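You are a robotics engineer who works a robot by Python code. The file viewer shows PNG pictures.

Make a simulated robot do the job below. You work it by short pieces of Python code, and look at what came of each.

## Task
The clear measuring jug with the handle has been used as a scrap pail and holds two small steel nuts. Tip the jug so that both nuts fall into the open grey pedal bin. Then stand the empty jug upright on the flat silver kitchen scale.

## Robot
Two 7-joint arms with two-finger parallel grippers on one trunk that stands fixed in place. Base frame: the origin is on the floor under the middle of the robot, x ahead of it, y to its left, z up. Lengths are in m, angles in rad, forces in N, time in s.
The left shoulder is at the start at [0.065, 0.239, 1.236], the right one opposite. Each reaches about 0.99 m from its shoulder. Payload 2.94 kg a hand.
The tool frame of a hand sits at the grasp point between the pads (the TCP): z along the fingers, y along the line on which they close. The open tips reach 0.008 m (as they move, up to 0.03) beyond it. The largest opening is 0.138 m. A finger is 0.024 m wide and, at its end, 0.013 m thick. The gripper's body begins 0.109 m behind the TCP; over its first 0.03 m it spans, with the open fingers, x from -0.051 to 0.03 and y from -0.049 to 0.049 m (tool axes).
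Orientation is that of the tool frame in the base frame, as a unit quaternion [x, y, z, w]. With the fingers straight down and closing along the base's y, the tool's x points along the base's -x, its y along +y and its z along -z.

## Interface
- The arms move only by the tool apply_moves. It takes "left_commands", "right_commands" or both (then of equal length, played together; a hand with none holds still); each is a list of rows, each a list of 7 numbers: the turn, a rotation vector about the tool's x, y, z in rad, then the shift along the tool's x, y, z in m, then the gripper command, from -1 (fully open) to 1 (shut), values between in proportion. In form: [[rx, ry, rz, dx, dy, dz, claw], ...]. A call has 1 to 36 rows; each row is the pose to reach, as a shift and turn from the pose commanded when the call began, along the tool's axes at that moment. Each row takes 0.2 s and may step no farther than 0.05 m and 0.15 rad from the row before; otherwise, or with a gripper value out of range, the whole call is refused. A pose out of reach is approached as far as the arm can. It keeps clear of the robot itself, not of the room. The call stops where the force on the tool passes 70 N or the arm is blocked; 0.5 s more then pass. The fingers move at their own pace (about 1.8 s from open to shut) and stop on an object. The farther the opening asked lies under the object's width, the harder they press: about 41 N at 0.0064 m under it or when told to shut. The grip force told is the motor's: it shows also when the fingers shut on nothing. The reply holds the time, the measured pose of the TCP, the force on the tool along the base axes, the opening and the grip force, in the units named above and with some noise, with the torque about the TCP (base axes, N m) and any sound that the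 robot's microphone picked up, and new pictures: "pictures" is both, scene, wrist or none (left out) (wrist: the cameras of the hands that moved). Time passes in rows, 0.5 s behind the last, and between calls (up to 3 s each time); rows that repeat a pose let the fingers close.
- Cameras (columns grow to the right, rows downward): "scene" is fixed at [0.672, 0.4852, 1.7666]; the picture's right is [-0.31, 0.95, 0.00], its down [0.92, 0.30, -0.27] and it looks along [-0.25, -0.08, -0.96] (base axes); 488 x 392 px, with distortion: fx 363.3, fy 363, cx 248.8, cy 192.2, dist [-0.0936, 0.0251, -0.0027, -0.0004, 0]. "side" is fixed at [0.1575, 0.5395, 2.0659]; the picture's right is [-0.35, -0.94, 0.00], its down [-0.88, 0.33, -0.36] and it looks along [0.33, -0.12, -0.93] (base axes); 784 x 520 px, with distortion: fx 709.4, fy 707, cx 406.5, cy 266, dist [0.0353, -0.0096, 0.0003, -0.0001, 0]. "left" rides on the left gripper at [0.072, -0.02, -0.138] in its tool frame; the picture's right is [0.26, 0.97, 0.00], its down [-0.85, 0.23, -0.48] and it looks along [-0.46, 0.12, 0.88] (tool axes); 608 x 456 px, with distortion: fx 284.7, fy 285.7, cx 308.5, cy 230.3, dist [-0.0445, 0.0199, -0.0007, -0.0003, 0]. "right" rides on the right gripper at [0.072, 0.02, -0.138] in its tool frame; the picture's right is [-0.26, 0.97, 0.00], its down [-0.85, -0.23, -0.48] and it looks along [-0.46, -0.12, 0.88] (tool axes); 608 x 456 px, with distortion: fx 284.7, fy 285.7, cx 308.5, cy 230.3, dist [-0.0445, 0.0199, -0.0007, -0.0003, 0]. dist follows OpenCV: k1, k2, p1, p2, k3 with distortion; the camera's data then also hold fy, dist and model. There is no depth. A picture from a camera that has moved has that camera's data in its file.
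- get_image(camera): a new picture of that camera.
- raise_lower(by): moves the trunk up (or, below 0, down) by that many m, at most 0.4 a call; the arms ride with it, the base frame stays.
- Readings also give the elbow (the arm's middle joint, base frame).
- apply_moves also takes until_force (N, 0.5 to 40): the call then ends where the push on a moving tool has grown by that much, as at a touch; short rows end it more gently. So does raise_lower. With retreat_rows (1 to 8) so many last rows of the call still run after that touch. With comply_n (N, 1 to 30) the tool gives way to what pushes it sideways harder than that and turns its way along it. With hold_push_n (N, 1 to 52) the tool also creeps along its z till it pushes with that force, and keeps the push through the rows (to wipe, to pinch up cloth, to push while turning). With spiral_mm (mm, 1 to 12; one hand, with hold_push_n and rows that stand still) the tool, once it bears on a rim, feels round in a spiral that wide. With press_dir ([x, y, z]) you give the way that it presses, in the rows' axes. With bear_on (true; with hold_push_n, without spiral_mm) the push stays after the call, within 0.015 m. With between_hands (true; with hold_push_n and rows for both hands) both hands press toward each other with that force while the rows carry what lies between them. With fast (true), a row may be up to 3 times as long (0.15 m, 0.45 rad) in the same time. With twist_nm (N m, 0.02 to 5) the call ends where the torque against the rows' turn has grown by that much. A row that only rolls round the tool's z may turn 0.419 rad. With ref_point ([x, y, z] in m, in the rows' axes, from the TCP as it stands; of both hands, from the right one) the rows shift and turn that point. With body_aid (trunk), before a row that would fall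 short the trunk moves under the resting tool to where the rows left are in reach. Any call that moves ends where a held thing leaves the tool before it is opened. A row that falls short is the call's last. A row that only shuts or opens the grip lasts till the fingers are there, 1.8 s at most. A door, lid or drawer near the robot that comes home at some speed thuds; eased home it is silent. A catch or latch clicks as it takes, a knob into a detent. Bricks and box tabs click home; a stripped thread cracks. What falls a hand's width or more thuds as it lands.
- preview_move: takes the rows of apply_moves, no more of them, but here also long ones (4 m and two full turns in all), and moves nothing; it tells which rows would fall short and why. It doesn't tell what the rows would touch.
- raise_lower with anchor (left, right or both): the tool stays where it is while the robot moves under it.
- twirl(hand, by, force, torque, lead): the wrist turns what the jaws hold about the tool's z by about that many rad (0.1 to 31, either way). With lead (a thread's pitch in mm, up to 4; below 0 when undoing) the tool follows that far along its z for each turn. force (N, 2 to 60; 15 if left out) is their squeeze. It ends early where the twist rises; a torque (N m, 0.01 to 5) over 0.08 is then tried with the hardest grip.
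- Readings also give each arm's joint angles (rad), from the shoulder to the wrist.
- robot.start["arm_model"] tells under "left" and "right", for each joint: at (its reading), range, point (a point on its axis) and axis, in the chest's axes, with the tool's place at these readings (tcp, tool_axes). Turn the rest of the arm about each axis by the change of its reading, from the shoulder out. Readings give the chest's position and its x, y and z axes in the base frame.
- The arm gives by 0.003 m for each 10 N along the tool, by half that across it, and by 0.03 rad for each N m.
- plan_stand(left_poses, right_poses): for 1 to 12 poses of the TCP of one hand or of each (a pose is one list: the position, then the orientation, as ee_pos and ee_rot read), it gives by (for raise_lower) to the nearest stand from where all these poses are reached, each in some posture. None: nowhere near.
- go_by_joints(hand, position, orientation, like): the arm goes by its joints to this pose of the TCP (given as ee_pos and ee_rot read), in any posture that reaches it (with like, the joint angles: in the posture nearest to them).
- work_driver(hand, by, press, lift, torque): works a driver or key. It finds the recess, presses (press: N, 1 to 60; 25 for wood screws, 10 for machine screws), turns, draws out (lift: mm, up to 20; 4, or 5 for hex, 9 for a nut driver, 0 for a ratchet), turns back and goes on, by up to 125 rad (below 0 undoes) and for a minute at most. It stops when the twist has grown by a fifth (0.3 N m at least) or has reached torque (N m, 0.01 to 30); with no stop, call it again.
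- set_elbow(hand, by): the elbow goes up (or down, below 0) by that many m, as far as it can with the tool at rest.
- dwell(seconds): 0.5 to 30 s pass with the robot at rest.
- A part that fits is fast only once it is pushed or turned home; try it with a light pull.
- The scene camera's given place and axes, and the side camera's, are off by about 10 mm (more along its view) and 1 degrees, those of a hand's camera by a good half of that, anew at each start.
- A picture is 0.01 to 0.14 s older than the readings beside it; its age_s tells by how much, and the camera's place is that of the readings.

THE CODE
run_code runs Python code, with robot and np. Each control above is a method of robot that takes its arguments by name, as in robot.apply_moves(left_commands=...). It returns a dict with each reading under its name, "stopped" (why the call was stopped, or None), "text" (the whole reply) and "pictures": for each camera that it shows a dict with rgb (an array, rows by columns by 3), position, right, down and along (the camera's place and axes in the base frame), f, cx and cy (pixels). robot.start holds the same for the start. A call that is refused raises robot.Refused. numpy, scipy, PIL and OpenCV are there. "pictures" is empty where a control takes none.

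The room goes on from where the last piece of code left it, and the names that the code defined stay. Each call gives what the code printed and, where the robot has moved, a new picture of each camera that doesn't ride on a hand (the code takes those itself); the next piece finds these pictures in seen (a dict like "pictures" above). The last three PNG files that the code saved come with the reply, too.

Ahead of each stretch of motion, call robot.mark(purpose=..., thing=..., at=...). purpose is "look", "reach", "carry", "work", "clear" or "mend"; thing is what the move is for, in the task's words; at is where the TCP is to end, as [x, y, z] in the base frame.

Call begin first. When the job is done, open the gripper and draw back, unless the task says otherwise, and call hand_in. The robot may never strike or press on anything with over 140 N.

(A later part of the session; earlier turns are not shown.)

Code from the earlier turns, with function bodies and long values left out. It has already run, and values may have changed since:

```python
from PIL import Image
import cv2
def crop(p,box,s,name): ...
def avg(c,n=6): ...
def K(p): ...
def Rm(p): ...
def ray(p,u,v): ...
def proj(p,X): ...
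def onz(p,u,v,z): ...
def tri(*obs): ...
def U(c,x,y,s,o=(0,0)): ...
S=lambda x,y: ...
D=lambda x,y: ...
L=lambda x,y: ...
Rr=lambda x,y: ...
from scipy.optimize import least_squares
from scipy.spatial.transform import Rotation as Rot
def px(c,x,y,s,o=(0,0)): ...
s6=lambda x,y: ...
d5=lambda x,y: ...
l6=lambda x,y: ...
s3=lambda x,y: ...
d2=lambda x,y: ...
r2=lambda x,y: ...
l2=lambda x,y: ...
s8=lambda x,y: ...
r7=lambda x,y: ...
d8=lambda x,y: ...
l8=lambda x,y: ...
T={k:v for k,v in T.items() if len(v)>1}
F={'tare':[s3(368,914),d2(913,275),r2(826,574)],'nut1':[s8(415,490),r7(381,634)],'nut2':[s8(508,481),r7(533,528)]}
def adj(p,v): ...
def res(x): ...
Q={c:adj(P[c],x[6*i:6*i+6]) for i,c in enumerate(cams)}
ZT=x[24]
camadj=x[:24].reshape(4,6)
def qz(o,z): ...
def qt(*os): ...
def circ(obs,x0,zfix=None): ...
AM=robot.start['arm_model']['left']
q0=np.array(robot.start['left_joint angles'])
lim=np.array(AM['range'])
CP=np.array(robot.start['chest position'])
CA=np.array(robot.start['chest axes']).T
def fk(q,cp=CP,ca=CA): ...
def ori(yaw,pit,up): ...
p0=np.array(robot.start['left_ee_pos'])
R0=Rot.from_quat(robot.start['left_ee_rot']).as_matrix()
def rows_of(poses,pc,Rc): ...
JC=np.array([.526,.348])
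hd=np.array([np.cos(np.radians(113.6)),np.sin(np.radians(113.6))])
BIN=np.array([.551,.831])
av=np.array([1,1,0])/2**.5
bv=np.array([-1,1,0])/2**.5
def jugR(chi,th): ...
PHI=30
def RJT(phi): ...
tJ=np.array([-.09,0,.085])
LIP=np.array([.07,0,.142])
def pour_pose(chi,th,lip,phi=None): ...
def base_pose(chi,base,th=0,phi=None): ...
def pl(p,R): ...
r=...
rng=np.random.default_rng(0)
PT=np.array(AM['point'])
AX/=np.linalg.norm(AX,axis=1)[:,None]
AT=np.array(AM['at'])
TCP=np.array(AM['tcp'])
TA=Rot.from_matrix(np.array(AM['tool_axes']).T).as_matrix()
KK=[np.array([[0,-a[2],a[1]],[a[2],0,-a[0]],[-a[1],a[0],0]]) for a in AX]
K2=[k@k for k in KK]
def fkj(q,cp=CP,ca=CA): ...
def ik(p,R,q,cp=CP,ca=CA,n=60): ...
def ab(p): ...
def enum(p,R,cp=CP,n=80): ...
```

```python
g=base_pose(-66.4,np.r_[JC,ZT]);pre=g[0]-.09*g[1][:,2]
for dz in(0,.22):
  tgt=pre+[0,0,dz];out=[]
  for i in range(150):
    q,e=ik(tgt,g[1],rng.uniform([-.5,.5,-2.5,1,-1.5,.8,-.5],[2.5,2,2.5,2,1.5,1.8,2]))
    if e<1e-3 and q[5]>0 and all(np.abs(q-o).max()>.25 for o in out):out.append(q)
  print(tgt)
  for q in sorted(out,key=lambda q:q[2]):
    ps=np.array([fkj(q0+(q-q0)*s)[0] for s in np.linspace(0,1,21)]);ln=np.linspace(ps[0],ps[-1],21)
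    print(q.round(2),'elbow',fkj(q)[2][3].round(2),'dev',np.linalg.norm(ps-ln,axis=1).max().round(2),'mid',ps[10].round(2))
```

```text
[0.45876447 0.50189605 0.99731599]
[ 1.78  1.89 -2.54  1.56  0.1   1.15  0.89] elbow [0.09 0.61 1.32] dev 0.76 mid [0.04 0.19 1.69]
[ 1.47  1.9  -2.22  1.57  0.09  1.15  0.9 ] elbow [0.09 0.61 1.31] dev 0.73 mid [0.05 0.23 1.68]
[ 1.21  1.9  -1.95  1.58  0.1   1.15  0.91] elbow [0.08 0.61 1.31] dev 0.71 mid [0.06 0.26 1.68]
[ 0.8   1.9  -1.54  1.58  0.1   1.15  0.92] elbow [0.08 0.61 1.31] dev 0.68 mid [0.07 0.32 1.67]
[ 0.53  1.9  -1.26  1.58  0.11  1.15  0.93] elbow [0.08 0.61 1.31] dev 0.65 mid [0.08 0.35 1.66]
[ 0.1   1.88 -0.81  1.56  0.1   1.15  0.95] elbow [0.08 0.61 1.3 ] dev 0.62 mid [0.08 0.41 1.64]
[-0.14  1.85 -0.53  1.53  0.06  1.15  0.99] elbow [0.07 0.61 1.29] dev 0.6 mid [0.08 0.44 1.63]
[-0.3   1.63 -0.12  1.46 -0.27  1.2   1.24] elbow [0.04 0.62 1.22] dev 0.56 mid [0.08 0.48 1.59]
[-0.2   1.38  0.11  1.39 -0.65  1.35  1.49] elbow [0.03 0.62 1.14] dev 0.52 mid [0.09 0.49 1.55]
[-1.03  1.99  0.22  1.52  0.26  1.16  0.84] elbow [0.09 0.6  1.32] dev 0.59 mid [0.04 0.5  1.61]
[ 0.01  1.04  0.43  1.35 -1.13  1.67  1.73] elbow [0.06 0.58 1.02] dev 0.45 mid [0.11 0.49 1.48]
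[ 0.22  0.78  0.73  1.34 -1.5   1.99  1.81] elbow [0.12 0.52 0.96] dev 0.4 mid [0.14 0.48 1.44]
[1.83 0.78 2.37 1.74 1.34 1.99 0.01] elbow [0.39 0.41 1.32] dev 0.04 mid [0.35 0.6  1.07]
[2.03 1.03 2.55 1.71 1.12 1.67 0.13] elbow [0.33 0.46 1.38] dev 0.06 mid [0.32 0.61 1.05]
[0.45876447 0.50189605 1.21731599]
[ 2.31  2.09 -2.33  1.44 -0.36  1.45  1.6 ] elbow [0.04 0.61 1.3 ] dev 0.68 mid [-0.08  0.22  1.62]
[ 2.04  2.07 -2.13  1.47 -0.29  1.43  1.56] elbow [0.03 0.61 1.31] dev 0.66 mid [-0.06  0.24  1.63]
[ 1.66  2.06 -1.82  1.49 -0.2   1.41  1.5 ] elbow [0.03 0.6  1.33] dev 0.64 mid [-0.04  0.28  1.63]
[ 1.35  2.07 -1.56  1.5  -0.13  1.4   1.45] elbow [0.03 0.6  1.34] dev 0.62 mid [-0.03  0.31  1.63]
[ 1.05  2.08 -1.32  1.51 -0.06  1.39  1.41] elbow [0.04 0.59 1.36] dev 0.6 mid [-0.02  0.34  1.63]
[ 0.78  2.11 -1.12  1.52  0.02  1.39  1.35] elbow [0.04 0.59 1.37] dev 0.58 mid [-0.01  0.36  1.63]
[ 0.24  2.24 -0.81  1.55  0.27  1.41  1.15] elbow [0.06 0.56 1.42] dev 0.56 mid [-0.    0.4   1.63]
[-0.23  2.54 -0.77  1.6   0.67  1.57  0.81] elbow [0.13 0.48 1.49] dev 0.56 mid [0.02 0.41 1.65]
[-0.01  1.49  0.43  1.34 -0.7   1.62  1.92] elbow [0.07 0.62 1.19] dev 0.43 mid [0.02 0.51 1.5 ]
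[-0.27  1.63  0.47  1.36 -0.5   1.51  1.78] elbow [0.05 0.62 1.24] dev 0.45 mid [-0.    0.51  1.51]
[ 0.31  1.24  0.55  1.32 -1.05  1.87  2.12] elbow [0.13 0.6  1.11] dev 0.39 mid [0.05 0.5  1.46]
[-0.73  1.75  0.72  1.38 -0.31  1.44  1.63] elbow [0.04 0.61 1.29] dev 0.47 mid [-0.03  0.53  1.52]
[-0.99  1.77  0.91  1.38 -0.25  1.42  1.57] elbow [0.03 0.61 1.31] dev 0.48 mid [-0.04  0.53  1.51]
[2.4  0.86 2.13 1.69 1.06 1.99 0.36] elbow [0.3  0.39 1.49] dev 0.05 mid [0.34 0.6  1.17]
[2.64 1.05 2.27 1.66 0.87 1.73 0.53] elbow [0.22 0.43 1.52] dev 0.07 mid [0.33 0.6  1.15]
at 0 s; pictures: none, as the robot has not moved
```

```python
print('hinge',ab(qt(s3(1125,833),l8(625,450))[0]))
print('shade',circ([s3(635,955),s3(503,1090),s3(764,1085),s3(540,995),s3(730,995),d2(598,249),d2(701,150),d2(670,212),d2(545,222)],[.78,.44,.08,1.15]))
print('cabinet foot',ab(qz(l2(482,273),0)),ab(qz(d2(438,661),0)))
def jugpts():
    t=np.linspace(0,2*np.pi,16,endpoint=False);o=[LIP,[-.1,0,.13],[-.095,0,.02]]
    for r,z in((.047,0),(.053,.07),(.059,.142)):o+=list(np.c_[r*np.cos(t),r*np.sin(t),0*t+z])
    return np.array(o)
JP=jugpts()
def dists(X):
    X=np.atleast_2d(X);a=X@av;b=X@bv;z=X[:,2];M=lambda v:np.maximum(v,0)
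    return {'counter':np.sqrt(M(.548-a)**2+M(b-.01)**2+M(z-ZT)**2),'wall':1.22-a,
     'bin':np.hypot(np.linalg.norm(X[:,:2]-BIN,axis=1)-.12,M(z-.36)),
     'lid':np.hypot(M(np.hypot(a-.98,z-.485)-.13),M(abs(b-.335)-.02)),
     'lamp':np.linalg.norm(X-[.77,.45,1.2],axis=1)-.11}
def clear(q,cp,ca,phi):
    p,R,pts,_=fkj(q,cp,ca);Rj=R@RJT(phi).T
    parts={'jug':((JP-tJ)@Rj.T+p,0),'hand':(np.linspace(p-.13*R[:,2],pts[5],4),.065),'cam':(p+R@[.075,-.02,-.145],.03),'fore':(np.linspace(pts[3],pts[5],8),.065),'up':(np.linspace(pts[1],pts[3],8),.07)}
    return min((round(float(d.min()-r),3),n,k) for n,(X,r) in parts.items() for k,d in dists(X).items())
def slerp(Ra,Rb,s): return Rot.from_rotvec(s*Rot.from_matrix(Rb@Ra.T).as_rotvec()).as_matrix()@Ra
def AB(a,b,z): return a*av+b*bv+[0,0,z]
for dz in(-.2,-.27):
 for phi in(30,36):
  for chi in(-150,-170):
    cp=CP+[0,0,dz];f=jugR(chi,0)[:,0];print(dz,phi,chi)
    g=base_pose(-66.4,np.r_[JC,ZT],phi=phi);up=base_pose(-66.4,np.r_[JC,ZT+.05],phi=phi);p80=pour_pose(chi,80,np.r_[BIN,.52]-.05*av,phi)
    mid=(AB(.72,.2,.96),slerp(up[1],p80[1],.35))
    keys=[(p0+[0,0,dz],R0),(g[0]-.08*g[1][:,2],g[1]),g,up,mid,p80]+[pour_pose(chi,t,np.r_[BIN,.47]-d*f,phi) for t,d in((95,0),(115,.025),(135,.025))]+[p80,mid,base_pose(-55,np.r_[JC,ZT+.06],phi=phi),base_pose(-50,[.69,.23,.89],phi=phi)]
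    q=q0.copy()
    for (pa,Ra),(pb,Rb) in zip(keys,keys[1:]):
        for s in np.linspace(0,1,12)[1:]: q,e=ik(pa+(pb-pa)*s,slerp(Ra,Rb,s),q,cp)
        print('  ',q.round(2),round(e,3),fkj(q,cp)[2][3].round(2),clear(q,cp,CA,phi))
```

```text
0.98] (0.063, 'jug', 'lid')
   [ 2.11  0.96  1.89  1.41  0.98  1.99 -0.4 ] 0.0 [0.32 0.44 1.22] (0.086, 'jug', 'counter')
   [2.38 0.56 2.07 2.09 1.3  1.98 0.34] 0.0 [0.33 0.28 1.29] (0.06, 'jug', 'counter')
   [2.34 0.25 2.42 2.03 1.81 1.75 0.68] 0.0 [0.36 0.17 1.25] (0.023, 'jug', 'counter')
-0.2 30 -170
   [2.43 0.9  2.21 1.73 1.02 1.88 0.36] 0.0 [0.28 0.4  1.3 ] (0.04, 'jug', 'counter')
   [2.41 0.8  2.33 1.89 1.12 1.75 0.32] 0.0 [0.31 0.36 1.3 ] (0.0, 'jug', 'counter')
   [2.49 0.77 2.27 1.86 1.09 1.81 0.4 ] 0.0 [0.29 0.35 1.32] (0.05, 'jug', 'counter')
   [ 2.41  1.15  2.09  1.3   0.68  1.79 -0.27] 0.0 [0.24 0.48 1.27] (0.089, 'jug', 'counter')
   [ 1.43  0.95  2.54  0.78  1.47  1.05 -1.33] 0.0 [0.35 0.49 1.01] (0.062, 'jug', 'counter')
   [ 1.28  0.89  2.54  0.88  2.01  1.05 -1.67] 0.0 [0.34 0.49 0.96] (0.06, 'up', 'counter')
   [ 1.2   0.77  2.54  1.13  2.6   1.29 -2.04] 0.0 [0.35 0.46 0.92] (0.015, 'up', 'counter')
   [ 1.08  0.75  2.54  1.2   2.84  1.57 -2.11] 0.058 [0.33 0.47 0.88] (0.016, 'up', 'counter')
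   [ 1.25  0.81  2.1   0.77  1.99  1.28 -1.28] 0.0 [0.35 0.48 0.95] (0.043, 'up', 'counter')
   [ 2.14  1.01  1.94  1.35  0.93  1.99 -0.48] 0.0 [0.31 0.45 1.23] (0.089, 'jug', 'counter')
   [2.39 0.56 2.07 2.09 1.3  1.98 0.34] 0.0 [0.33 0.28 1.3 ] (0.06, 'jug', 'counter')
   [2.34 0.25 2.42 2.03 1.81 1.75 0.68] 0.0 [0.36 0.17 1.25] (0.023, 'jug', 'counter')
-0.2 36 -150
   [2.44 0.82 2.15 1.75 1.03 1.86 0.37] 0.0 [0.29 0.37 1.3 ] (0.047, 'jug', 'counter')
   [2.41 0.72 2.28 1.91 1.13 1.73 0.32] 0.0 [0.32 0.33 1.3 ] (0.0, 'jug', 'counter')
   [2.48 0.69 2.22 1.87 1.09 1.8  0.4 ] 0.0 [0.3  0.32 1.32] (0.05, 'jug', 'counter')
   [ 2.43  1.02  1.99  1.47  0.77  1.67 -0.23] 0.0 [0.26 0.44 1.29] (0.086, 'jug', 'counter')
   [ 1.51  0.89  2.55  1.    1.62  0.85 -1.21] 0.0 [0.37 0.47 1.03] (0.063, 'jug', 'lid')
   [ 1.37  0.76  2.55  1.12  2.28  0.84 -1.64] 0.0 [0.38 0.44 0.97] (0.036, 'fore', 'counter')
   [ 1.31  0.64  2.55  1.32  2.84  1.07 -1.99] 0.019 [0.39 0.41 0.93] (-0.008, 'up', 'counter')
   [ 1.3   0.69  2.55  1.46  2.84  1.38 -2.07] 0.119 [0.38 0.43 0.93] (-0.0, 'up', 'counter')
   [ 1.42  0.8   2.35  1.    1.83  0.98 -1.18] 0.0 [0.38 0.45 0.99] (0.062, 'up', 'counter')
   [ 2.05  0.86  1.8   1.52  1.08  1.98 -0.47] 0.0 [0.35 0.42 1.21] (0.086, 'jug', 'counter')
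   [2.36 0.48 2.01 2.08 1.29 1.99 0.37] 0.0 [0.35 0.25 1.29] (0.06, 'jug', 'counter')
   [2.31 0.17 2.33 2.01 1.79 1.78 0.75] 0.0 [0.37 0.14 1.24] (0.023, 'jug', 'counter')
-0.2 36 -170
   [2.44 0.82 2.15 1.75 1.03 1.86 0.37] 0.0 [0.29 0.37 1.3 ] (0.047, 'jug', 'counter')
   [2.41 0.72 2.28 1.91 1.13 1.73 0.32] 0.0 [0.32 0.33 1.3 ] (0.0, 'jug', 'counter')
   [2.48 0.69 2.22 1.87 1.09 1.8  0.4 ] 0.0 [0.3  0.32 1.32] (0.05, 'jug', 'counter')
   [ 2.44  1.07  2.02  1.42  0.73  1.69 -0.32] 0.0 [0.25 0.45 1.29] (0.089, 'jug', 'counter')
   [ 1.48  0.91  2.55  0.96  1.65  1.01 -1.53] 0.0 [0.36 0.48 1.02] (0.062, 'jug', 'counter')
   [ 1.26  0.85  2.55  0.95  2.2   1.08 -1.79] 0.0 [0.35 0.48 0.95] (0.047, 'up', 'counter')
   [ 1.14  0.75  2.55  1.1   2.76  1.34 -2.06] 0.0 [0.34 0.46 0.89] (0.008, 'up', 'counter')
   [ 1.09  0.76  2.55  1.21  2.84  1.61 -2.12] 0.085 [0.33 0.47 0.88] (0.019, 'up', 'counter')
   [ 1.27  0.75  2.14  0.93  2.1   1.26 -1.43] 0.0 [0.37 0.46 0.95] (0.025, 'up', 'counter')
   [ 2.07  0.9   1.83  1.47  1.04  1.99 -0.57] 0.0 [0.34 0.43 1.21] (0.089, 'jug', 'counter')
   [2.36 0.48 2.01 2.08 1.29 1.99 0.36] 0.0 [0.35 0.25 1.29] (0.06, 'jug', 'counter')
   [2.31 0.17 2.33 2.01 1.79 1.78 0.76] 0.0 [0.37 0.14 1.24] (0.023, 'jug', 'counter')
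-0.27 30 -150
   [2.51 0.86 2.12 1.66 1.03 1.99 0.46] 0.0 [0.27 0.38 1.25] (0.04, 'jug', 'counter')
   [2.49 0.74 2.23 1.85 1.11 1.87 0.42] 0.0 [0.29 0.34 1.25] (0.0, 'jug', 'counter')
   [2.56 0.72 2.17 1.79 1.1  1.93 0.51] 0.0 [0.28 0.33 1.26] (0.05, 'jug', 'counter')
   [ 2.5   1.09  1.98  1.25  0.69  1.89 -0.1 ] 0.0 [0.23 0.46 1.22] (0.086, 'jug', 'counter')
   [ 1.63  1.01  2.55  0.85  1.21  0.96 -0.94] 0.0 [0.34 0.49 1.  ] (0.063, 'jug', 'lid')
   [ 1.59  0.88  2.55  1.16  1.87  0.8  -1.49] 0.0 [0.37 0.46 0.98] (0.054, 'up', 'counter')
   [ 1.54  0.71  2.55  1.47  2.64  1.02 -2.03] 0.0 [0.4  0.41 0.95] (-0.001, 'fore', 'counter')
   [ 1.44  0.7   2.55  1.6   2.84  1.38 -2.13] 0.064 [0.4  0.42 0.91] (-0.026, 'up', 'counter')
   [ 1.5   0.88  2.24  0.88  1.6   1.13 -0.99] 0.0 [0.37 0.47 0.96] (0.044, 'up', 'counter')
   [ 2.35  1.02  1.88  1.28  0.83  1.99 -0.22] 0.0 [0.27 0.44 1.2 ] (0.086, 'jug', 'counter')
   [2.54 0.56 2.02 2.01 1.24 1.98 0.51] 0.0 [0.29 0.27 1.26] (0.06, 'jug', 'counter')
   [2.45 0.27 2.36 1.98 1.73 1.75 0.81] 0.0 [0.33 0.17 1.22] (0.023, 'jug', 'counter')
-0.27 30 -170
   [2.51 0.86 2.12 1.66 1.03 1.99 0.46] 0.0 [0.27 0.38 1.25] (0.04, 'jug', 'counter')
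   [2.49 0.74 2.23 1.85 1.11 1.87 0.42] 0.0 [0.29 0.34 1.25] (0.0, 'jug', 'counter')
   [2.56 0.72 2.17 1.79 1.1  1.93 0.51] 0.0 [0.28 0.33 1.26] (0.05, 'jug', 'counter')
   [ 2.51  1.14  2.02  1.19  0.65  1.92 -0.19] 0.0 [0.22 0.47 1.22] (0.089, 'jug', 'counter')
   [ 1.62  1.01  2.54  0.85  1.28  1.06 -1.3 ] 0.0 [0.34 0.49 1.  ] (0.062, 'jug', 'counter')
   [ 1.5   0.95  2.54  1.01  1.83  1.04 -1.7 ] 0.0 [0.35 0.49 0.96] (0.056, 'up', 'counter')
   [ 1.42  0.86  2.54  1.29  2.41  1.3  -2.1 ] 0.0 [0.37 0.47 0.93] (0.015, 'up', 'counter')
   [ 1.19  0.78  2.54  1.33  2.84  1.64 -2.15] 0.026 [0.35 0.47 0.85] (0.002, 'up', 'counter')
   [ 1.36  0.82  2.01  0.86  1.95  1.38 -1.29] 0.0 [0.37 0.47 0.92] (0.009, 'up', 'counter')
   [ 2.4   1.08  1.95  1.22  0.76  1.99 -0.28] 0.0 [0.25 0.46 1.21] (0.089, 'jug', 'counter')
   [2.54 0.57 2.02 2.01 1.23 1.97 0.51] 0.0 [0.29 0.27 1.27] (0.06, 'jug', 'counter')
   [2.45 0.27 2.37 1.98 1.72 1.75 0.81] 0.0 [0.33 0.17 1.22] (0.023, 'jug', 'counter')
-0.27 36 -150
   [2.5  0.78 2.06 1.67 1.02 1.98 0.47] 0.0 [0.28 0.35 1.25] (0.047, 'jug', 'counter')
   [2.48 0.66 2.17 1.85 1.1  1.86 0.42] 0.0 [0.3  0.31 1.25] (0.0, 'jug', 'counter')
   [2.54 0.65 2.12 1.79 1.09 1.92 0.51] 0.0 [0.29 0.3  1.26] (0.05, 'jug', 'counter')
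   [ 2.52  1.01  1.92  1.36  0.72  1.79 -0.15] 0.0 [0.24 0.43 1.24] (0.086, 'jug', 'counter')
   [ 1.71  0.97  2.55  1.06  1.4   0.83 -1.17] 0.0 [0.36 0.47 1.02] (0.063, 'jug', 'lid')
   [ 1.58  0.83  2.55  1.24  2.12  0.82 -1.67] 0.0 [0.38 0.45 0.97] (0.038, 'fore', 'counter')
   [ 1.47  0.67  2.55  1.47  2.81  1.1  -2.07] 0.0 [0.4  0.41 0.92] (-0.025, 'fore', 'counter')
   [ 1.44  0.72  2.55  1.6   2.84  1.44 -2.15] 0.089 [0.39 0.43 0.91] (-0.023, 'up', 'counter')
   [ 1.57  0.83  2.29  1.07  1.72  1.03 -1.17] 0.0 [0.38 0.45 0.97] (0.042, 'up', 'counter')
   [ 2.26  0.91  1.76  1.4   0.95  1.99 -0.34] 0.0 [0.31 0.41 1.19] (0.086, 'jug', 'counter')
   [2.5  0.49 1.96 1.99 1.22 1.99 0.52] 0.0 [0.31 0.25 1.26] (0.06, 'jug', 'counter')
   [2.41 0.19 2.27 1.95 1.7  1.79 0.87] 0.0 [0.34 0.14 1.2 ] (0.023, 'jug', 'counter')
-0.27 36 -170
   [2.5  0.78 2.06 1.67 1.02 1.98 0.47] 0.0 [0.28 0.35 1.25] (0.047, 'jug', 'counter')
   [2.48 0.66 2.17 1.85 1.1  1.86 0.42] 0.0 [0.3  0.31 1.25] (0.0, 'jug', 'counter')
   [2.54 0.65 2.12 1.79 1.09 1.92 0.51] 0.0 [0.29 0.3  1.26] (0.05, 'jug', 'counter')
   [ 2.53  1.05  1.95  1.31  0.69  1.82 -0.24] 0.0 [0.23 0.44 1.24] (0.089, 'jug', 'counter')
   [ 1.68  0.98  2.55  1.02  1.45  0.99 -1.5 ] 0.0 [0.35 0.48 1.01] (0.062, 'jug', 'counter')
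   [ 1.48  0.92  2.55  1.09  2.02  1.08 -1.83] 0.0 [0.36 0.48 0.95] (0.044, 'up', 'counter')
   [ 1.35  0.82  2.55  1.27  2.58  1.38 -2.12] 0.0 [0.37 0.46 0.9 ] (-0.002, 'up', 'counter')
   [ 1.2   0.79  2.55  1.33  2.84  1.68 -2.15] 0.053 [0.35 0.47 0.85] (0.006, 'up', 'counter')
   [ 1.38  0.77  2.05  1.01  2.04  1.35 -1.42] 0.0 [0.38 0.45 0.92] (-0.007, 'up', 'counter')
   [ 2.3   0.96  1.81  1.35  0.9   1.99 -0.42] 0.0 [0.29 0.43 1.2 ] (0.089, 'jug', 'counter')
   [2.5  0.49 1.97 1.99 1.22 1.99 0.52] 0.0 [0.3  0.25 1.26] (0.06, 'jug', 'counter')
   [2.41 0.19 2.27 1.95 1.7  1.78 0.87] 0.0 [0.34 0.14 1.2 ] (0.023, 'jug', 'counter')
at 0 s; pictures: none, as the robot has not moved
```

```python
for dz in(-.24,):
 for phi in(22,30):
  for chi in(-140,-160,-175):
    cp=CP+[0,0,dz];f=jugR(chi,0)[:,0];print(dz,phi,chi)
    g=base_pose(-66.4,np.r_[JC,ZT],phi=phi);up=base_pose(-66.4,np.r_[JC,ZT+.05],phi=phi);p80=pour_pose(chi,80,np.r_[BIN,.52]-.08*av,phi)
    mid=(AB(.72,.2,.96),slerp(up[1],p80[1],.35))
    keys=[(g[0]-.08*g[1][:,2],g[1]),g,up,mid,p80]+[pour_pose(chi,t,np.r_[BIN,.47]-d*f,phi) for t,d in((95,-.02),(115,.025),(140,.025))]+[p80,mid,base_pose(-55,np.r_[JC,ZT+.06],phi=phi),base_pose(-50,[.69,.23,.89],phi=phi)]
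    q,e=ik(*keys[0],np.array([0,1.5,0,1.4,-.3,1.3,1.3]),cp)
    for (pa,Ra),(pb,Rb) in zip(keys,keys[1:]):
        for s in np.linspace(0,1,12)[1:]: q,e=ik(pa+(pb-pa)*s,slerp(Ra,Rb,s),q,cp)
        print('  ',q.round(2),round(e,3),fkj(q,cp)[2][3].round(2),clear(q,cp,CA,phi))
```

```text
-0.24 22 -140
   [-0.34  1.67  0.33  1.58 -0.27  1.22  1.64] 0.0 [0.05 0.62 1.01] (0.0, 'jug', 'counter')
   [-0.34  1.71  0.42  1.54 -0.26  1.27  1.73] 0.0 [0.05 0.62 1.02] (0.05, 'jug', 'counter')
   [-0.47  1.82  0.47  0.85 -0.62  1.99  0.94] 0.0 [0.06 0.61 1.06] (0.084, 'jug', 'counter')
   [-1.13  2.55 -0.29  1.14  0.4   0.61 -0.49] 0.069 [0.25 0.51 1.12] (0.068, 'jug', 'lid')
   [-1.13  2.55 -0.21  1.39  1.08  0.2  -1.19] 0.067 [0.26 0.51 1.12] (0.059, 'jug', 'lid')
   [-1.13  2.55 -0.02  1.44  2.84  0.21 -2.97] 0.048 [0.26 0.5  1.12] (0.058, 'jug', 'lid')
   [-1.13  2.55 -0.11  1.78  2.84  0.87 -2.98] 0.086 [0.26 0.51 1.12] (0.056, 'jug', 'lid')
   [-1.13  2.5   0.19  1.11  2.68 -0.6  -2.92] 0.072 [0.25 0.51 1.12] (0.072, 'jug', 'lid')
   [ 0.28  2.09 -0.42  1.09  2.84 -1.85 -2.07] 0.0 [0.07 0.58 1.15] (0.085, 'jug', 'counter')
   [ 1.85  2.2  -1.55  1.95  2.84 -1.   -1.03] 0.0 [-0.02  0.6   1.08] (0.06, 'jug', 'counter')
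   [ 1.8   1.77 -1.57  1.97  2.61 -0.49 -0.77] 0.0 [0.14 0.59 1.11] (0.023, 'jug', 'counter')
-0.24 22 -160
   [-0.34  1.67  0.33  1.58 -0.27  1.22  1.64] 0.0 [0.05 0.62 1.01] (0.0, 'jug', 'counter')
   [-0.34  1.71  0.42  1.54 -0.26  1.27  1.73] 0.0 [0.05 0.62 1.02] (0.05, 'jug', 'counter')
   [-1.08  1.9   0.86  0.79 -0.46  1.99  0.71] 0.001 [0.07 0.6  1.08] (0.088, 'jug', 'counter')
   [-1.13  2.55 -0.25  1.14  0.44  0.64 -0.86] 0.066 [0.25 0.51 1.12] (0.072, 'jug', 'lid')
   [-1.13  2.55 -0.24  1.39  1.19  0.35 -1.59] 0.073 [0.25 0.51 1.12] (0.057, 'jug', 'lid')
   [-1.13  2.45 -0.13  1.44  2.01  0.44 -2.48] 0.069 [0.23 0.53 1.11] (0.047, 'jug', 'lid')
   [-1.13  2.3  -0.13  1.73  2.34  0.9  -2.98] 0.078 [0.19 0.56 1.1 ] (0.031, 'jug', 'lid')
   [-1.13  2.55 -0.25  1.14  0.44  0.64 -0.86] 0.066 [0.25 0.51 1.12] (0.072, 'jug', 'lid')
   [-0.48  2.37 -0.78  1.    0.37  1.93  0.19] 0.0 [0.14 0.53 1.19] (0.088, 'jug', 'counter')
   [ 0.2   2.55 -0.86  1.98  0.75  1.19  0.94] 0.0 [0.05 0.48 1.26] (0.06, 'jug', 'counter')
   [-0.36  2.43  0.    1.93  0.99  0.66  0.95] 0.0 [0.15 0.5  1.22] (0.023, 'jug', 'counter')
-0.24 22 -175
   [-0.34  1.67  0.33  1.58 -0.27  1.22  1.64] 0.0 [0.05 0.62 1.01] (0.0, 'jug', 'counter')
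   [-0.34  1.71  0.42  1.54 -0.26  1.27  1.73] 0.0 [0.05 0.62 1.02] (0.05, 'jug', 'counter')
   [-0.26  2.03 -0.28  0.83 -0.19  1.99  0.48] 0.0 [0.09 0.59 1.11] (0.088, 'jug', 'counter')
   [-1.13  2.55 -0.23  1.15  0.45  0.68 -1.12] 0.062 [0.25 0.51 1.12] (0.056, 'jug', 'counter')
   [-1.13  2.55 -0.28  1.37  1.17  0.48 -1.8 ] 0.083 [0.25 0.51 1.12] (0.06, 'jug', 'lid')
   [-1.13  2.33 -0.11  1.33  1.66  0.53 -2.46] 0.121 [0.2  0.55 1.11] (0.051, 'jug', 'lid')
   [-1.13  2.22 -0.11  1.49  2.    1.08 -2.87] 0.226 [0.16 0.58 1.1 ] (0.096, 'jug', 'counter')
   [-1.13  2.55 -0.23  1.15  0.45  0.68 -1.12] 0.062 [0.25 0.51 1.12] (0.056, 'jug', 'counter')
   [-0.57  2.36 -0.73  0.94  0.39  1.99  0.09] 0.0 [0.15 0.54 1.18] (0.088, 'jug', 'counter')
   [ 0.2   2.55 -0.86  1.98  0.75  1.19  0.94] 0.0 [0.05 0.48 1.26] (0.06, 'jug', 'counter')
   [-0.36  2.44  0.    1.93  0.99  0.66  0.95] 0.0 [0.15 0.5  1.22] (0.023, 'jug', 'counter')
-0.24 30 -140
   [-0.33  1.72  0.36  1.56 -0.39  1.25  1.74] 0.0 [0.05 0.62 1.03] (0.0, 'jug', 'counter')
   [-0.31  1.76  0.44  1.51 -0.38  1.32  1.82] 0.0 [0.06 0.62 1.04] (0.05, 'jug', 'counter')
   [-0.37  1.73  0.64  0.95 -0.92  1.99  1.07] 0.0 [0.05 0.62 1.04] (0.084, 'jug', 'counter')
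   [-1.13  2.55 -0.28  1.21  0.54  0.46 -0.63] 0.049 [0.25 0.51 1.12] (0.066, 'jug', 'lid')
   [-1.13  2.36  0.21  1.29  2.35 -0.21 -2.7 ] 0.078 [0.21 0.54 1.11] (0.045, 'jug', 'lid')
   [-1.13  2.55 -0.04  1.51  2.84  0.38 -2.98] 0.057 [0.26 0.5  1.12] (0.057, 'jug', 'lid')
   [-1.13  2.55 -0.12  1.82  2.84  0.99 -2.98] 0.109 [0.26 0.51 1.12] (0.056, 'jug', 'lid')
   [-1.13  2.41  0.27  1.22  2.39 -0.47 -2.71] 0.051 [0.23 0.53 1.11] (0.068, 'jug', 'lid')
   [ 0.31  2.21 -0.52  1.22  2.84 -1.7  -2.11] 0.0 [0.06 0.56 1.18] (0.085, 'jug', 'counter')
   [ 1.41  2.18 -1.12  1.93  2.84 -1.03 -0.98] 0.0 [-0.01  0.58  1.12] (0.06, 'jug', 'counter')
   [ 1.38  1.73 -1.05  1.98  2.27 -0.67 -0.43] 0.0 [0.15 0.59 1.08] (0.023, 'jug', 'counter')
-0.24 30 -160
   [-0.33  1.72  0.36  1.56 -0.39  1.25  1.74] 0.0 [0.05 0.62 1.03] (0.0, 'jug', 'counter')
   [-0.31  1.76  0.44  1.51 -0.38  1.32  1.82] 0.0 [0.06 0.62 1.04] (0.05, 'jug', 'counter')
   [-0.4   1.77  0.59  0.91 -0.83  1.99  0.9 ] 0.0 [0.06 0.61 1.05] (0.088, 'jug', 'counter')
   [-1.13  2.55 -0.26  1.23  0.68  0.52 -1.08] 0.048 [0.25 0.51 1.12] (0.072, 'jug', 'lid')
   [-1.13  2.3   0.08  1.3   1.34  0.13 -2.01] 0.112 [0.19 0.56 1.11] (0.039, 'jug', 'lid')
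   [-1.13  2.21  0.18  1.45  2.17  0.33 -2.94] 0.076 [0.17 0.57 1.1 ] (0.053, 'jug', 'lid')
   [-1.13  2.11  0.01  1.66  2.17  0.85 -2.98] 0.11 [0.13 0.59 1.09] (0.026, 'jug', 'lid')
   [-1.13  2.55 -0.26  1.23  0.68  0.52 -1.08] 0.048 [0.25 0.51 1.12] (0.072, 'jug', 'lid')
   [-0.4   2.51 -0.95  1.16  0.42  1.78  0.11] 0.0 [0.15 0.5  1.22] (0.088, 'jug', 'counter')
   [ 0.25  2.55 -0.83  1.93  0.57  1.12  1.12] 0.0 [0.04 0.48 1.26] (0.06, 'jug', 'counter')
   [-0.34  2.49 -0.02  1.86  0.78  0.66  1.19] 0.0 [0.16 0.48 1.24] (0.023, 'jug', 'counter')
-0.24 30 -175
   [-0.33  1.72  0.36  1.56 -0.39  1.25  1.74] 0.0 [0.05 0.62 1.03] (0.0, 'jug', 'counter')
   [-0.31  1.76  0.44  1.51 -0.38  1.32  1.82] 0.0 [0.06 0.62 1.04] (0.05, 'jug', 'counter')
   [-0.45  1.8   0.54  0.88 -0.74  1.99  0.76] 0.0 [0.06 0.61 1.06] (0.088, 'jug', 'counter')
   [-1.13  2.55 -0.25  1.23  0.72  0.59 -1.35] 0.047 [0.25 0.51 1.12] (0.055, 'jug', 'counter')
   [-1.13  2.55 -0.26  1.43  1.48  0.48 -2.09] 0.08 [0.25 0.51 1.12] (0.062, 'jug', 'lid')
   [-1.13  2.33 -0.13  1.37  1.84  0.66 -2.63] 0.128 [0.19 0.56 1.11] (0.049, 'jug', 'lid')
   [-1.13  2.14 -0.13  1.52  1.98  1.17 -2.93] 0.187 [0.13 0.59 1.09] (0.084, 'jug', 'lid')
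   [-1.13  2.55 -0.25  1.23  0.72  0.59 -1.35] 0.047 [0.25 0.51 1.12] (0.055, 'jug', 'counter')
   [-0.47  2.5  -0.94  1.13  0.46  1.84 -0.  ] 0.0 [0.16 0.5  1.22] (0.088, 'jug', 'counter')
   [ 0.25  2.55 -0.83  1.93  0.57  1.12  1.11] 0.0 [0.04 0.48 1.26] (0.06, 'jug', 'counter')
   [-0.34  2.49 -0.02  1.86  0.78  0.66  1.19] 0.0 [0.16 0.48 1.24] (0.023, 'jug', 'counter')
at 0 s; pictures: none, as the robot has not moved
```

```python
for dz in(-.16,-.2,-.25):
 for phi in(27,):
  for c0,c1 in((-160,-185),(-175,-190)):
    cp=CP+[0,0,dz];print(dz,phi,c0,c1)
    g=base_pose(-66.4,np.r_[JC,ZT],phi=phi);up=base_pose(-66.4,np.r_[JC,ZT+.05],phi=phi);p80=pour_pose(c0,80,[.525,.805,.53],phi)
    mid=(AB(.72,.2,.96),slerp(up[1],p80[1],.35))
    keys=[(p0+[0,0,dz],R0),(g[0]-.08*g[1][:,2],g[1]),g,up,mid,p80]+[pour_pose(c,t,l,phi) for t,c,l in((95,(c0+c1)/2,[.555,.82,.505]),(115,c1,[.575,.82,.5]),(135,c1,[.585,.815,.51]))]+[p80,mid,base_pose(-55,np.r_[JC,ZT+.06],phi=phi),base_pose(-60,[.69,.23,.89],phi=phi)]
    q=q0.copy()
    for (pa,Ra),(pb,Rb) in zip(keys,keys[1:]):
        for s in np.linspace(0,1,12)[1:]: q,e=ik(pa+(pb-pa)*s,slerp(Ra,Rb,s),q,cp)
        print('  ',q.round(2),round(e,3),fkj(q,cp)[2][3].round(2),clear(q,cp,CA,phi))
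```

```text
-0.16 27 -160 -185
   [2.37 0.98 2.3  1.73 1.02 1.82 0.31] 0.0 [0.29 0.43 1.31] (0.036, 'jug', 'counter')
   [2.35 0.89 2.43 1.89 1.12 1.69 0.27] 0.0 [0.31 0.4  1.32] (0.0, 'jug', 'counter')
   [2.44 0.86 2.36 1.88 1.1  1.75 0.34] 0.0 [0.29 0.38 1.34] (0.05, 'jug', 'counter')
   [ 2.33  1.18  2.17  1.32  0.69  1.76 -0.24] 0.0 [0.25 0.49 1.29] (0.088, 'jug', 'counter')
   [ 1.15  1.    2.42  0.35  1.59  1.1  -0.88] 0.008 [0.3  0.53 0.99] (0.069, 'jug', 'lid')
   [ 0.86  1.09  2.55  0.05  1.93  1.03 -1.15] 0.013 [0.23 0.57 0.95] (0.058, 'jug', 'counter')
   [ 0.62  1.06  2.55  0.05  2.62  1.15 -1.72] 0.021 [0.18 0.57 0.9 ] (0.056, 'jug', 'counter')
   [ 0.53  1.05  2.55  0.05  2.84  1.25 -1.85] 0.073 [0.15 0.58 0.89] (0.065, 'jug', 'lid')
   [ 1.15  1.    2.42  0.35  1.59  1.1  -0.88] 0.008 [0.3  0.53 0.99] (0.069, 'jug', 'lid')
   [ 2.03  1.01  1.99  1.37  0.98  1.99 -0.47] 0.0 [0.32 0.46 1.24] (0.088, 'jug', 'counter')
   [2.31 0.6  2.15 2.11 1.34 1.98 0.25] 0.0 [0.35 0.3  1.31] (0.06, 'jug', 'counter')
   [2.22 0.38 2.5  1.85 1.72 1.81 0.57] 0.0 [0.39 0.23 1.26] (0.023, 'jug', 'counter')
-0.16 27 -175 -190
   [2.37 0.98 2.3  1.73 1.02 1.82 0.31] 0.0 [0.29 0.43 1.31] (0.036, 'jug', 'counter')
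   [2.35 0.89 2.43 1.89 1.12 1.69 0.27] 0.0 [0.31 0.4  1.32] (0.0, 'jug', 'counter')
   [2.44 0.86 2.36 1.88 1.1  1.75 0.34] 0.0 [0.29 0.38 1.34] (0.05, 'jug', 'counter')
   [ 2.32  1.21  2.2   1.27  0.66  1.79 -0.31] 0.0 [0.24 0.5  1.28] (0.088, 'jug', 'counter')
   [ 1.15  1.    2.46  0.35  1.59  1.16 -1.15] 0.007 [0.3  0.53 0.99] (0.054, 'jug', 'counter')
   [ 0.85  1.09  2.55  0.05  1.98  1.1  -1.33] 0.003 [0.22 0.57 0.94] (0.046, 'jug', 'counter')
   [ 0.62  1.07  2.55  0.05  2.61  1.2  -1.77] 0.007 [0.17 0.57 0.91] (0.052, 'jug', 'counter')
   [ 0.52  1.06  2.55  0.05  2.84  1.3  -1.89] 0.064 [0.15 0.58 0.89] (0.063, 'jug', 'counter')
   [ 1.15  1.    2.46  0.35  1.59  1.16 -1.15] 0.007 [0.3  0.53 0.99] (0.054, 'jug', 'counter')
   [ 2.05  1.05  2.04  1.32  0.93  1.99 -0.52] 0.0 [0.31 0.47 1.24] (0.088, 'jug', 'counter')
   [2.31 0.6  2.15 2.11 1.33 1.97 0.25] 0.0 [0.35 0.3  1.31] (0.06, 'jug', 'counter')
   [2.22 0.39 2.51 1.85 1.72 1.8  0.57] 0.0 [0.39 0.23 1.27] (0.023, 'jug', 'counter')
-0.2 27 -160 -185
   [2.42 0.95 2.24 1.72 1.02 1.89 0.36] 0.0 [0.28 0.41 1.29] (0.036, 'jug', 'counter')
   [2.41 0.85 2.36 1.88 1.11 1.76 0.32] 0.0 [0.3  0.38 1.29] (0.0, 'jug', 'counter')
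   [2.49 0.81 2.29 1.86 1.09 1.82 0.4 ] 0.0 [0.29 0.36 1.31] (0.05, 'jug', 'counter')
   [ 2.39  1.17  2.11  1.28  0.68  1.82 -0.2 ] 0.0 [0.24 0.48 1.26] (0.088, 'jug', 'counter')
   [ 1.21  1.03  2.37  0.36  1.57  1.17 -0.86] 0.003 [0.3  0.53 0.97] (0.069, 'jug', 'lid')
   [ 0.88  1.12  1.58  0.05  2.84  1.11 -1.1 ] 0.019 [0.24 0.57 0.95] (0.059, 'jug', 'counter')
   [ 0.65  1.11  2.27  0.05  2.84  1.2  -1.66] 0.029 [0.18 0.58 0.89] (0.057, 'jug', 'counter')
   [ 0.55  1.1   2.54  0.05  2.84  1.3  -1.82] 0.069 [0.15 0.58 0.87] (0.058, 'hand', 'lid')
   [ 1.19  1.01  2.28  0.36  1.67  1.18 -0.86] 0.003 [0.3  0.53 0.97] (0.069, 'jug', 'lid')
   [ 2.16  1.04  1.97  1.32  0.89  1.99 -0.39] 0.0 [0.3  0.46 1.23] (0.088, 'jug', 'counter')
   [2.4  0.6  2.1  2.09 1.3  1.98 0.33] 0.0 [0.33 0.29 1.3 ] (0.06, 'jug', 'counter')
   [2.28 0.39 2.47 1.84 1.68 1.81 0.63] 0.0 [0.38 0.22 1.25] (0.023, 'jug', 'counter')
-0.2 27 -175 -190
   [2.42 0.95 2.24 1.72 1.02 1.89 0.36] 0.0 [0.28 0.41 1.29] (0.036, 'jug', 'counter')
   [2.41 0.85 2.36 1.88 1.11 1.76 0.32] 0.0 [0.3  0.38 1.29] (0.0, 'jug', 'counter')
   [2.49 0.81 2.29 1.86 1.09 1.82 0.4 ] 0.0 [0.29 0.36 1.31] (0.05, 'jug', 'counter')
   [ 2.39  1.2   2.15  1.23  0.64  1.85 -0.27] 0.0 [0.23 0.49 1.26] (0.088, 'jug', 'counter')
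   [ 1.22  1.03  2.43  0.35  1.55  1.22 -1.13] 0.002 [0.3  0.53 0.97] (0.054, 'jug', 'counter')
   [ 0.9   1.14  2.55  0.05  1.92  1.16 -1.3 ] 0.01 [0.23 0.57 0.93] (0.047, 'jug', 'counter')
   [ 0.66  1.12  2.55  0.05  2.56  1.25 -1.72] 0.016 [0.18 0.58 0.89] (0.053, 'jug', 'counter')
   [ 0.54  1.1   2.55  0.05  2.84  1.34 -1.86] 0.058 [0.15 0.58 0.87] (0.062, 'hand', 'lid')
   [ 1.19  1.01  2.25  0.35  1.74  1.25 -1.12] 0.002 [0.3  0.53 0.96] (0.054, 'jug', 'counter')
   [ 2.19  1.09  2.02  1.27  0.84  1.99 -0.43] 0.0 [0.29 0.47 1.23] (0.088, 'jug', 'counter')
   [2.41 0.6  2.11 2.09 1.29 1.97 0.34] 0.0 [0.33 0.3  1.3 ] (0.06, 'jug', 'counter')
   [2.29 0.39 2.47 1.84 1.68 1.81 0.63] 0.0 [0.37 0.22 1.25] (0.023, 'jug', 'counter')
-0.25 27 -160 -185
   [2.48 0.91 2.17 1.68 1.03 1.96 0.43] 0.0 [0.27 0.4  1.26] (0.036, 'jug', 'counter')
   [2.47 0.79 2.28 1.86 1.11 1.84 0.38] 0.0 [0.29 0.36 1.26] (0.0, 'jug', 'counter')
   [2.54 0.77 2.22 1.82 1.1  1.9  0.47] 0.0 [0.28 0.34 1.28] (0.05, 'jug', 'counter')
   [ 2.47  1.16  2.05  1.2   0.66  1.91 -0.15] 0.0 [0.23 0.48 1.23] (0.088, 'jug', 'counter')
   [ 1.35  1.08  2.53  0.39  1.28  1.18 -0.86] 0.0 [0.31 0.53 0.96] (0.069, 'jug', 'lid')
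   [ 1.56  0.97  2.55  1.01  1.69  1.04 -1.66] 0.0 [0.35 0.49 1.  ] (0.058, 'jug', 'counter')
   [ 1.37  0.97  2.55  1.1   2.19  1.43 -2.12] 0.0 [0.34 0.5  0.95] (0.054, 'jug', 'counter')
   [ 1.06  0.88  2.55  1.06  2.76  1.75 -2.14] 0.0 [0.31 0.51 0.85] (0.053, 'hand', 'lid')
   [ 1.24  1.01  2.01  0.4   1.88  1.31 -0.86] 0.0 [0.31 0.53 0.93] (0.069, 'jug', 'lid')
   [ 2.35  1.1   1.98  1.23  0.77  1.99 -0.25] 0.0 [0.26 0.47 1.21] (0.088, 'jug', 'counter')
   [2.52 0.6  2.07 2.04 1.25 1.96 0.45] 0.0 [0.29 0.29 1.28] (0.06, 'jug', 'counter')
   [2.37 0.41 2.44 1.81 1.63 1.8  0.72] 0.0 [0.35 0.22 1.23] (0.023, 'jug', 'counter')
-0.25 27 -175 -190
   [2.48 0.91 2.17 1.68 1.03 1.96 0.43] 0.0 [0.27 0.4  1.26] (0.036, 'jug', 'counter')
   [2.47 0.79 2.28 1.86 1.11 1.84 0.38] 0.0 [0.29 0.36 1.26] (0.0, 'jug', 'counter')
   [2.54 0.77 2.22 1.82 1.1  1.9  0.47] 0.0 [0.28 0.34 1.28] (0.05, 'jug', 'counter')
   [ 2.46  1.19  2.09  1.16  0.63  1.94 -0.22] 0.0 [0.22 0.49 1.22] (0.088, 'jug', 'counter')
   [ 1.4   1.06  2.55  0.48  1.3   1.22 -1.17] 0.0 [0.32 0.52 0.97] (0.054, 'jug', 'counter')
   [ 1.49  1.    2.54  0.9   1.68  1.16 -1.75] 0.0 [0.34 0.5  0.98] (0.046, 'jug', 'counter')
   [ 1.29  1.    2.54  0.97  2.18  1.49 -2.1 ] 0.0 [0.32 0.52 0.93] (0.051, 'jug', 'counter')
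   [ 0.95  0.93  2.54  0.86  2.77  1.75 -2.1 ] 0.0 [0.28 0.53 0.83] (0.047, 'hand', 'lid')
   [ 1.22  0.97  1.92  0.45  2.02  1.39 -1.13] 0.0 [0.32 0.52 0.93] (0.054, 'jug', 'counter')
   [ 2.39  1.15  2.04  1.17  0.7   1.99 -0.28] 0.0 [0.24 0.48 1.21] (0.088, 'jug', 'counter')
   [2.55 0.62 2.08 2.04 1.24 1.93 0.47] 0.0 [0.29 0.29 1.29] (0.06, 'jug', 'counter')
   [2.39 0.44 2.47 1.81 1.6  1.77 0.71] 0.0 [0.35 0.23 1.23] (0.023, 'jug', 'counter')
at 0 s; pictures: none, as the robot has not moved
```

```python
PHI=27;tJ=np.array([-.10,0,.088])
def claw(w): return float(np.clip(1-2*w/.138,-1,1))
cmd=[p0.copy(),R0.copy(),-1.]
def ease(n):
    t=np.arange(1,n+1)/n;return t*t*(3-2*t)
def line(p,R,g,n): return [(cmd[0]+(p-cmd[0])*s,slerp(cmd[1],R,s),cmd[2]+(g-cmd[2])*s) for s in ease(n)]
def meas(r): return np.array(r['left_ee_pos']),Rot.from_quat(r['left_ee_rot']).as_matrix()
def go(poses,**kw):
    global last
    last=r=robot.apply_moves(left_commands=rows_of(poses,cmd[0],cmd[1]),**kw)
    cmd[:]=[poses[-1][0].copy(),poses[-1][1].copy(),poses[-1][2]]
    p,R=meas(r);print(r['text']);print('err',(p-cmd[0]).round(4),Rot.from_matrix(R@cmd[1].T).as_rotvec().round(4))
    if r['stopped']: cmd[0],cmd[1]=p,R
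    return r
g=base_pose(-66.4,np.r_[JC,ZT]);pre=g[0]-.075*g[1][:,2]
poses=line(pre,g[1],claw(.07),18)
pv=robot.preview_move(left_commands=rows_of(poses+[(g[0],g[1],0)],cmd[0],cmd[1]))['text'];print(pv)
if pv.startswith('every'):
    robot.mark(purpose='reach',thing='the measuring jug (its handle)',at=list(map(float,g[0])))
    go(poses)
    W=avg('left');crop(W,(0,0,608,456),2,'a.png')
```

```text
every row is in reach
time_s: 5.0
left_ee_pos: [0.4594, 0.5012, 0.9892]
left_ee_rot: [0.466, 0.714, -0.287, 0.437]
left_force: [0.3, 0.4, 0.4]
left_moment: [0.01, 0.01, 0.04]
left_finger_gap: 0.0695
left_grasp_force: 0.0
left_joint angles: [1.95, 1.002, 2.56, 1.7, 1.164, 1.761, 0.089]
left_elbow: [0.3423, 0.4585, 1.3634]
right_ee_pos: [0.5033, 0.0832, 1.1509]
right_ee_rot: [0.0, 1.0, 0.0, -0.002]
right_force: [0.8, -0.3, -0.7]
right_moment: [0.0, 0.02, 0.01]
right_finger_gap: 0.1381
right_grasp_force: 0.1
right_joint angles: [1.915, 0.522, -1.264, 1.321, -1.271, 1.705, -1.909]
right_elbow: [0.4223, -0.2495, 1.3532]
left joints allow a turn about the tool's z of: [2.967, -2.967]
trunk travel left (down, up): [-0.377, 0.357]
chest position: [0.0241, 0.0001, 1.2066]
chest axes: [[0.9976, -0.0001, -0.0691], [0.0, 1.0, -0.0004], [0.0691, 0.0004, 0.9976]]
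err [ 0.0002  0.0003 -0.0002] [-0.0015  0.0021  0.0008]
at 5 s; pictures: scene, side, a.png
```

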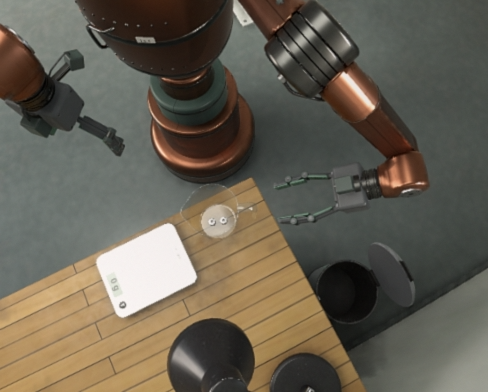

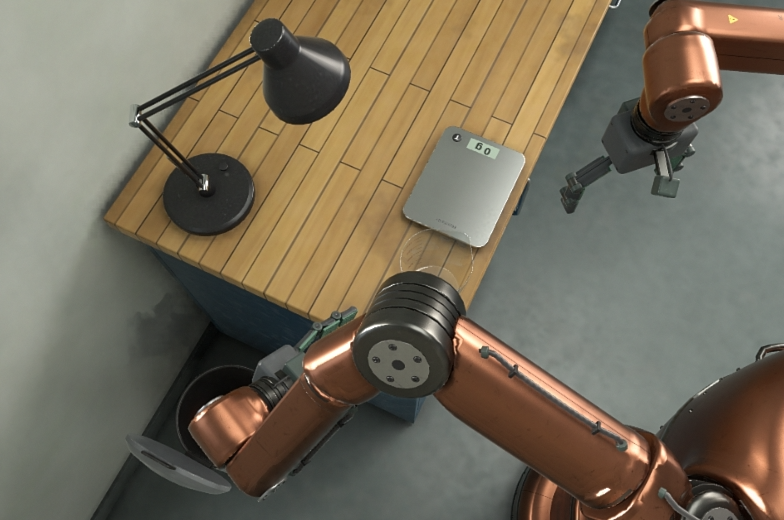

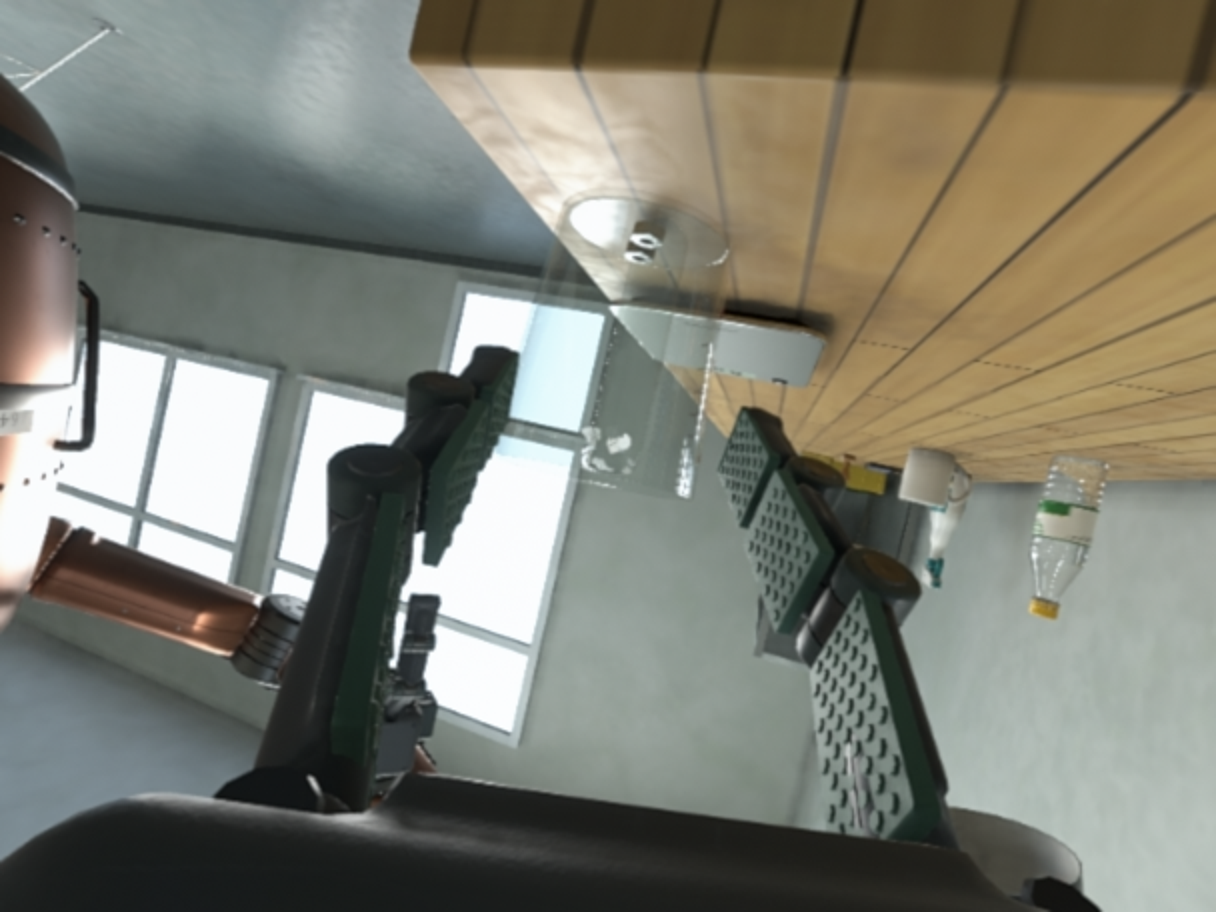

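```python
def wadj(p,R):
    v=camadj[2];M=R@R0.T;return adj(p,np.r_[M@v[:3],M@v[3:]])
Wa=wadj(W,cmd[1]);Q['w']=Wa
w2=lambda x,y:px('w',x,y,2)
print('nut1',qt(*F['nut1'],w2(640,257)),'nut2',qt(*F['nut2'],w2(647,241)))
for k,q in((2,(577,66)),(3,(703,70)),(4,(845,75)),(5,(1006,82)),(6,(1188,90))): print(k,qt(*T[k],w2(*q)),qz(w2(*q),ZT))
def over(p,box,s,name,curves,gain=1.,off=0):
    im=np.array(Image.fromarray(p['rgb']).crop(box).resize(((box[2]-box[0])*s,(box[3]-box[1])*s),Image.BICUBIC)).astype(float)
    im=np.clip((im-off)*gain,0,255).astype(np.uint8).copy()
    for X,c in curves:
        for u in proj(p,X): cv2.circle(im,tuple(int(round(v)) for v in (u-box[:2]+.5)*s-.5),2,c,-1)
    Image.fromarray(im).save(name)
Rj=jugR(-66.4,0);B=np.r_[JC,ZT]
cur=[(JP@Rj.T+B,(255,0,0)),(np.linspace([-.092,0,.02],[-.092,0,.13],12)@Rj.T+B,(0,0,255))]
over(Wa,(240,85,380,265),7,'a.png',cur,2.2,70)
Sn=adj(avg('scene'),camadj[0]);over(Sn,(170,160,320,250),9,'b.png',cur,1.5,30)
```

```text
nut1 (array([0.5321965 , 0.33594563, 0.8723526 ]), [0.0034, 0.0019, 0.0025]) nut2 (array([0.52007705, 0.36311729, 0.87316456]), [0.0031, 0.0018, 0.0023])
2 (array([0.43452782, 0.44228239, 0.85981579]), [0.0027, 0.0011, 0.0021]) [0.43213487 0.45606544 0.86731599]
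3 (array([0.46634185, 0.47374083, 0.86133516]), [0.0031, 0.0007, 0.0026, 0.0035]) [0.46141208 0.48655771 0.86731599]
4 (array([0.49806513, 0.50522291, 0.86093942]), [0.0028, 0.0009, 0.003, 0.0038]) [0.4902376  0.51687941 0.86731599]
5 (array([0.52931506, 0.53719613, 0.86138569]), [0.0025, 0.0012, 0.0033, 0.004]) [0.51914283 0.54668342 0.86731599]
6 (array([0.56026523, 0.56872155, 0.86197264]), [0.002, 0.0012, 0.0032, 0.0036]) [0.5481052  0.57513423 0.86731599]
at 5 s; pictures: a.png, b.png
```

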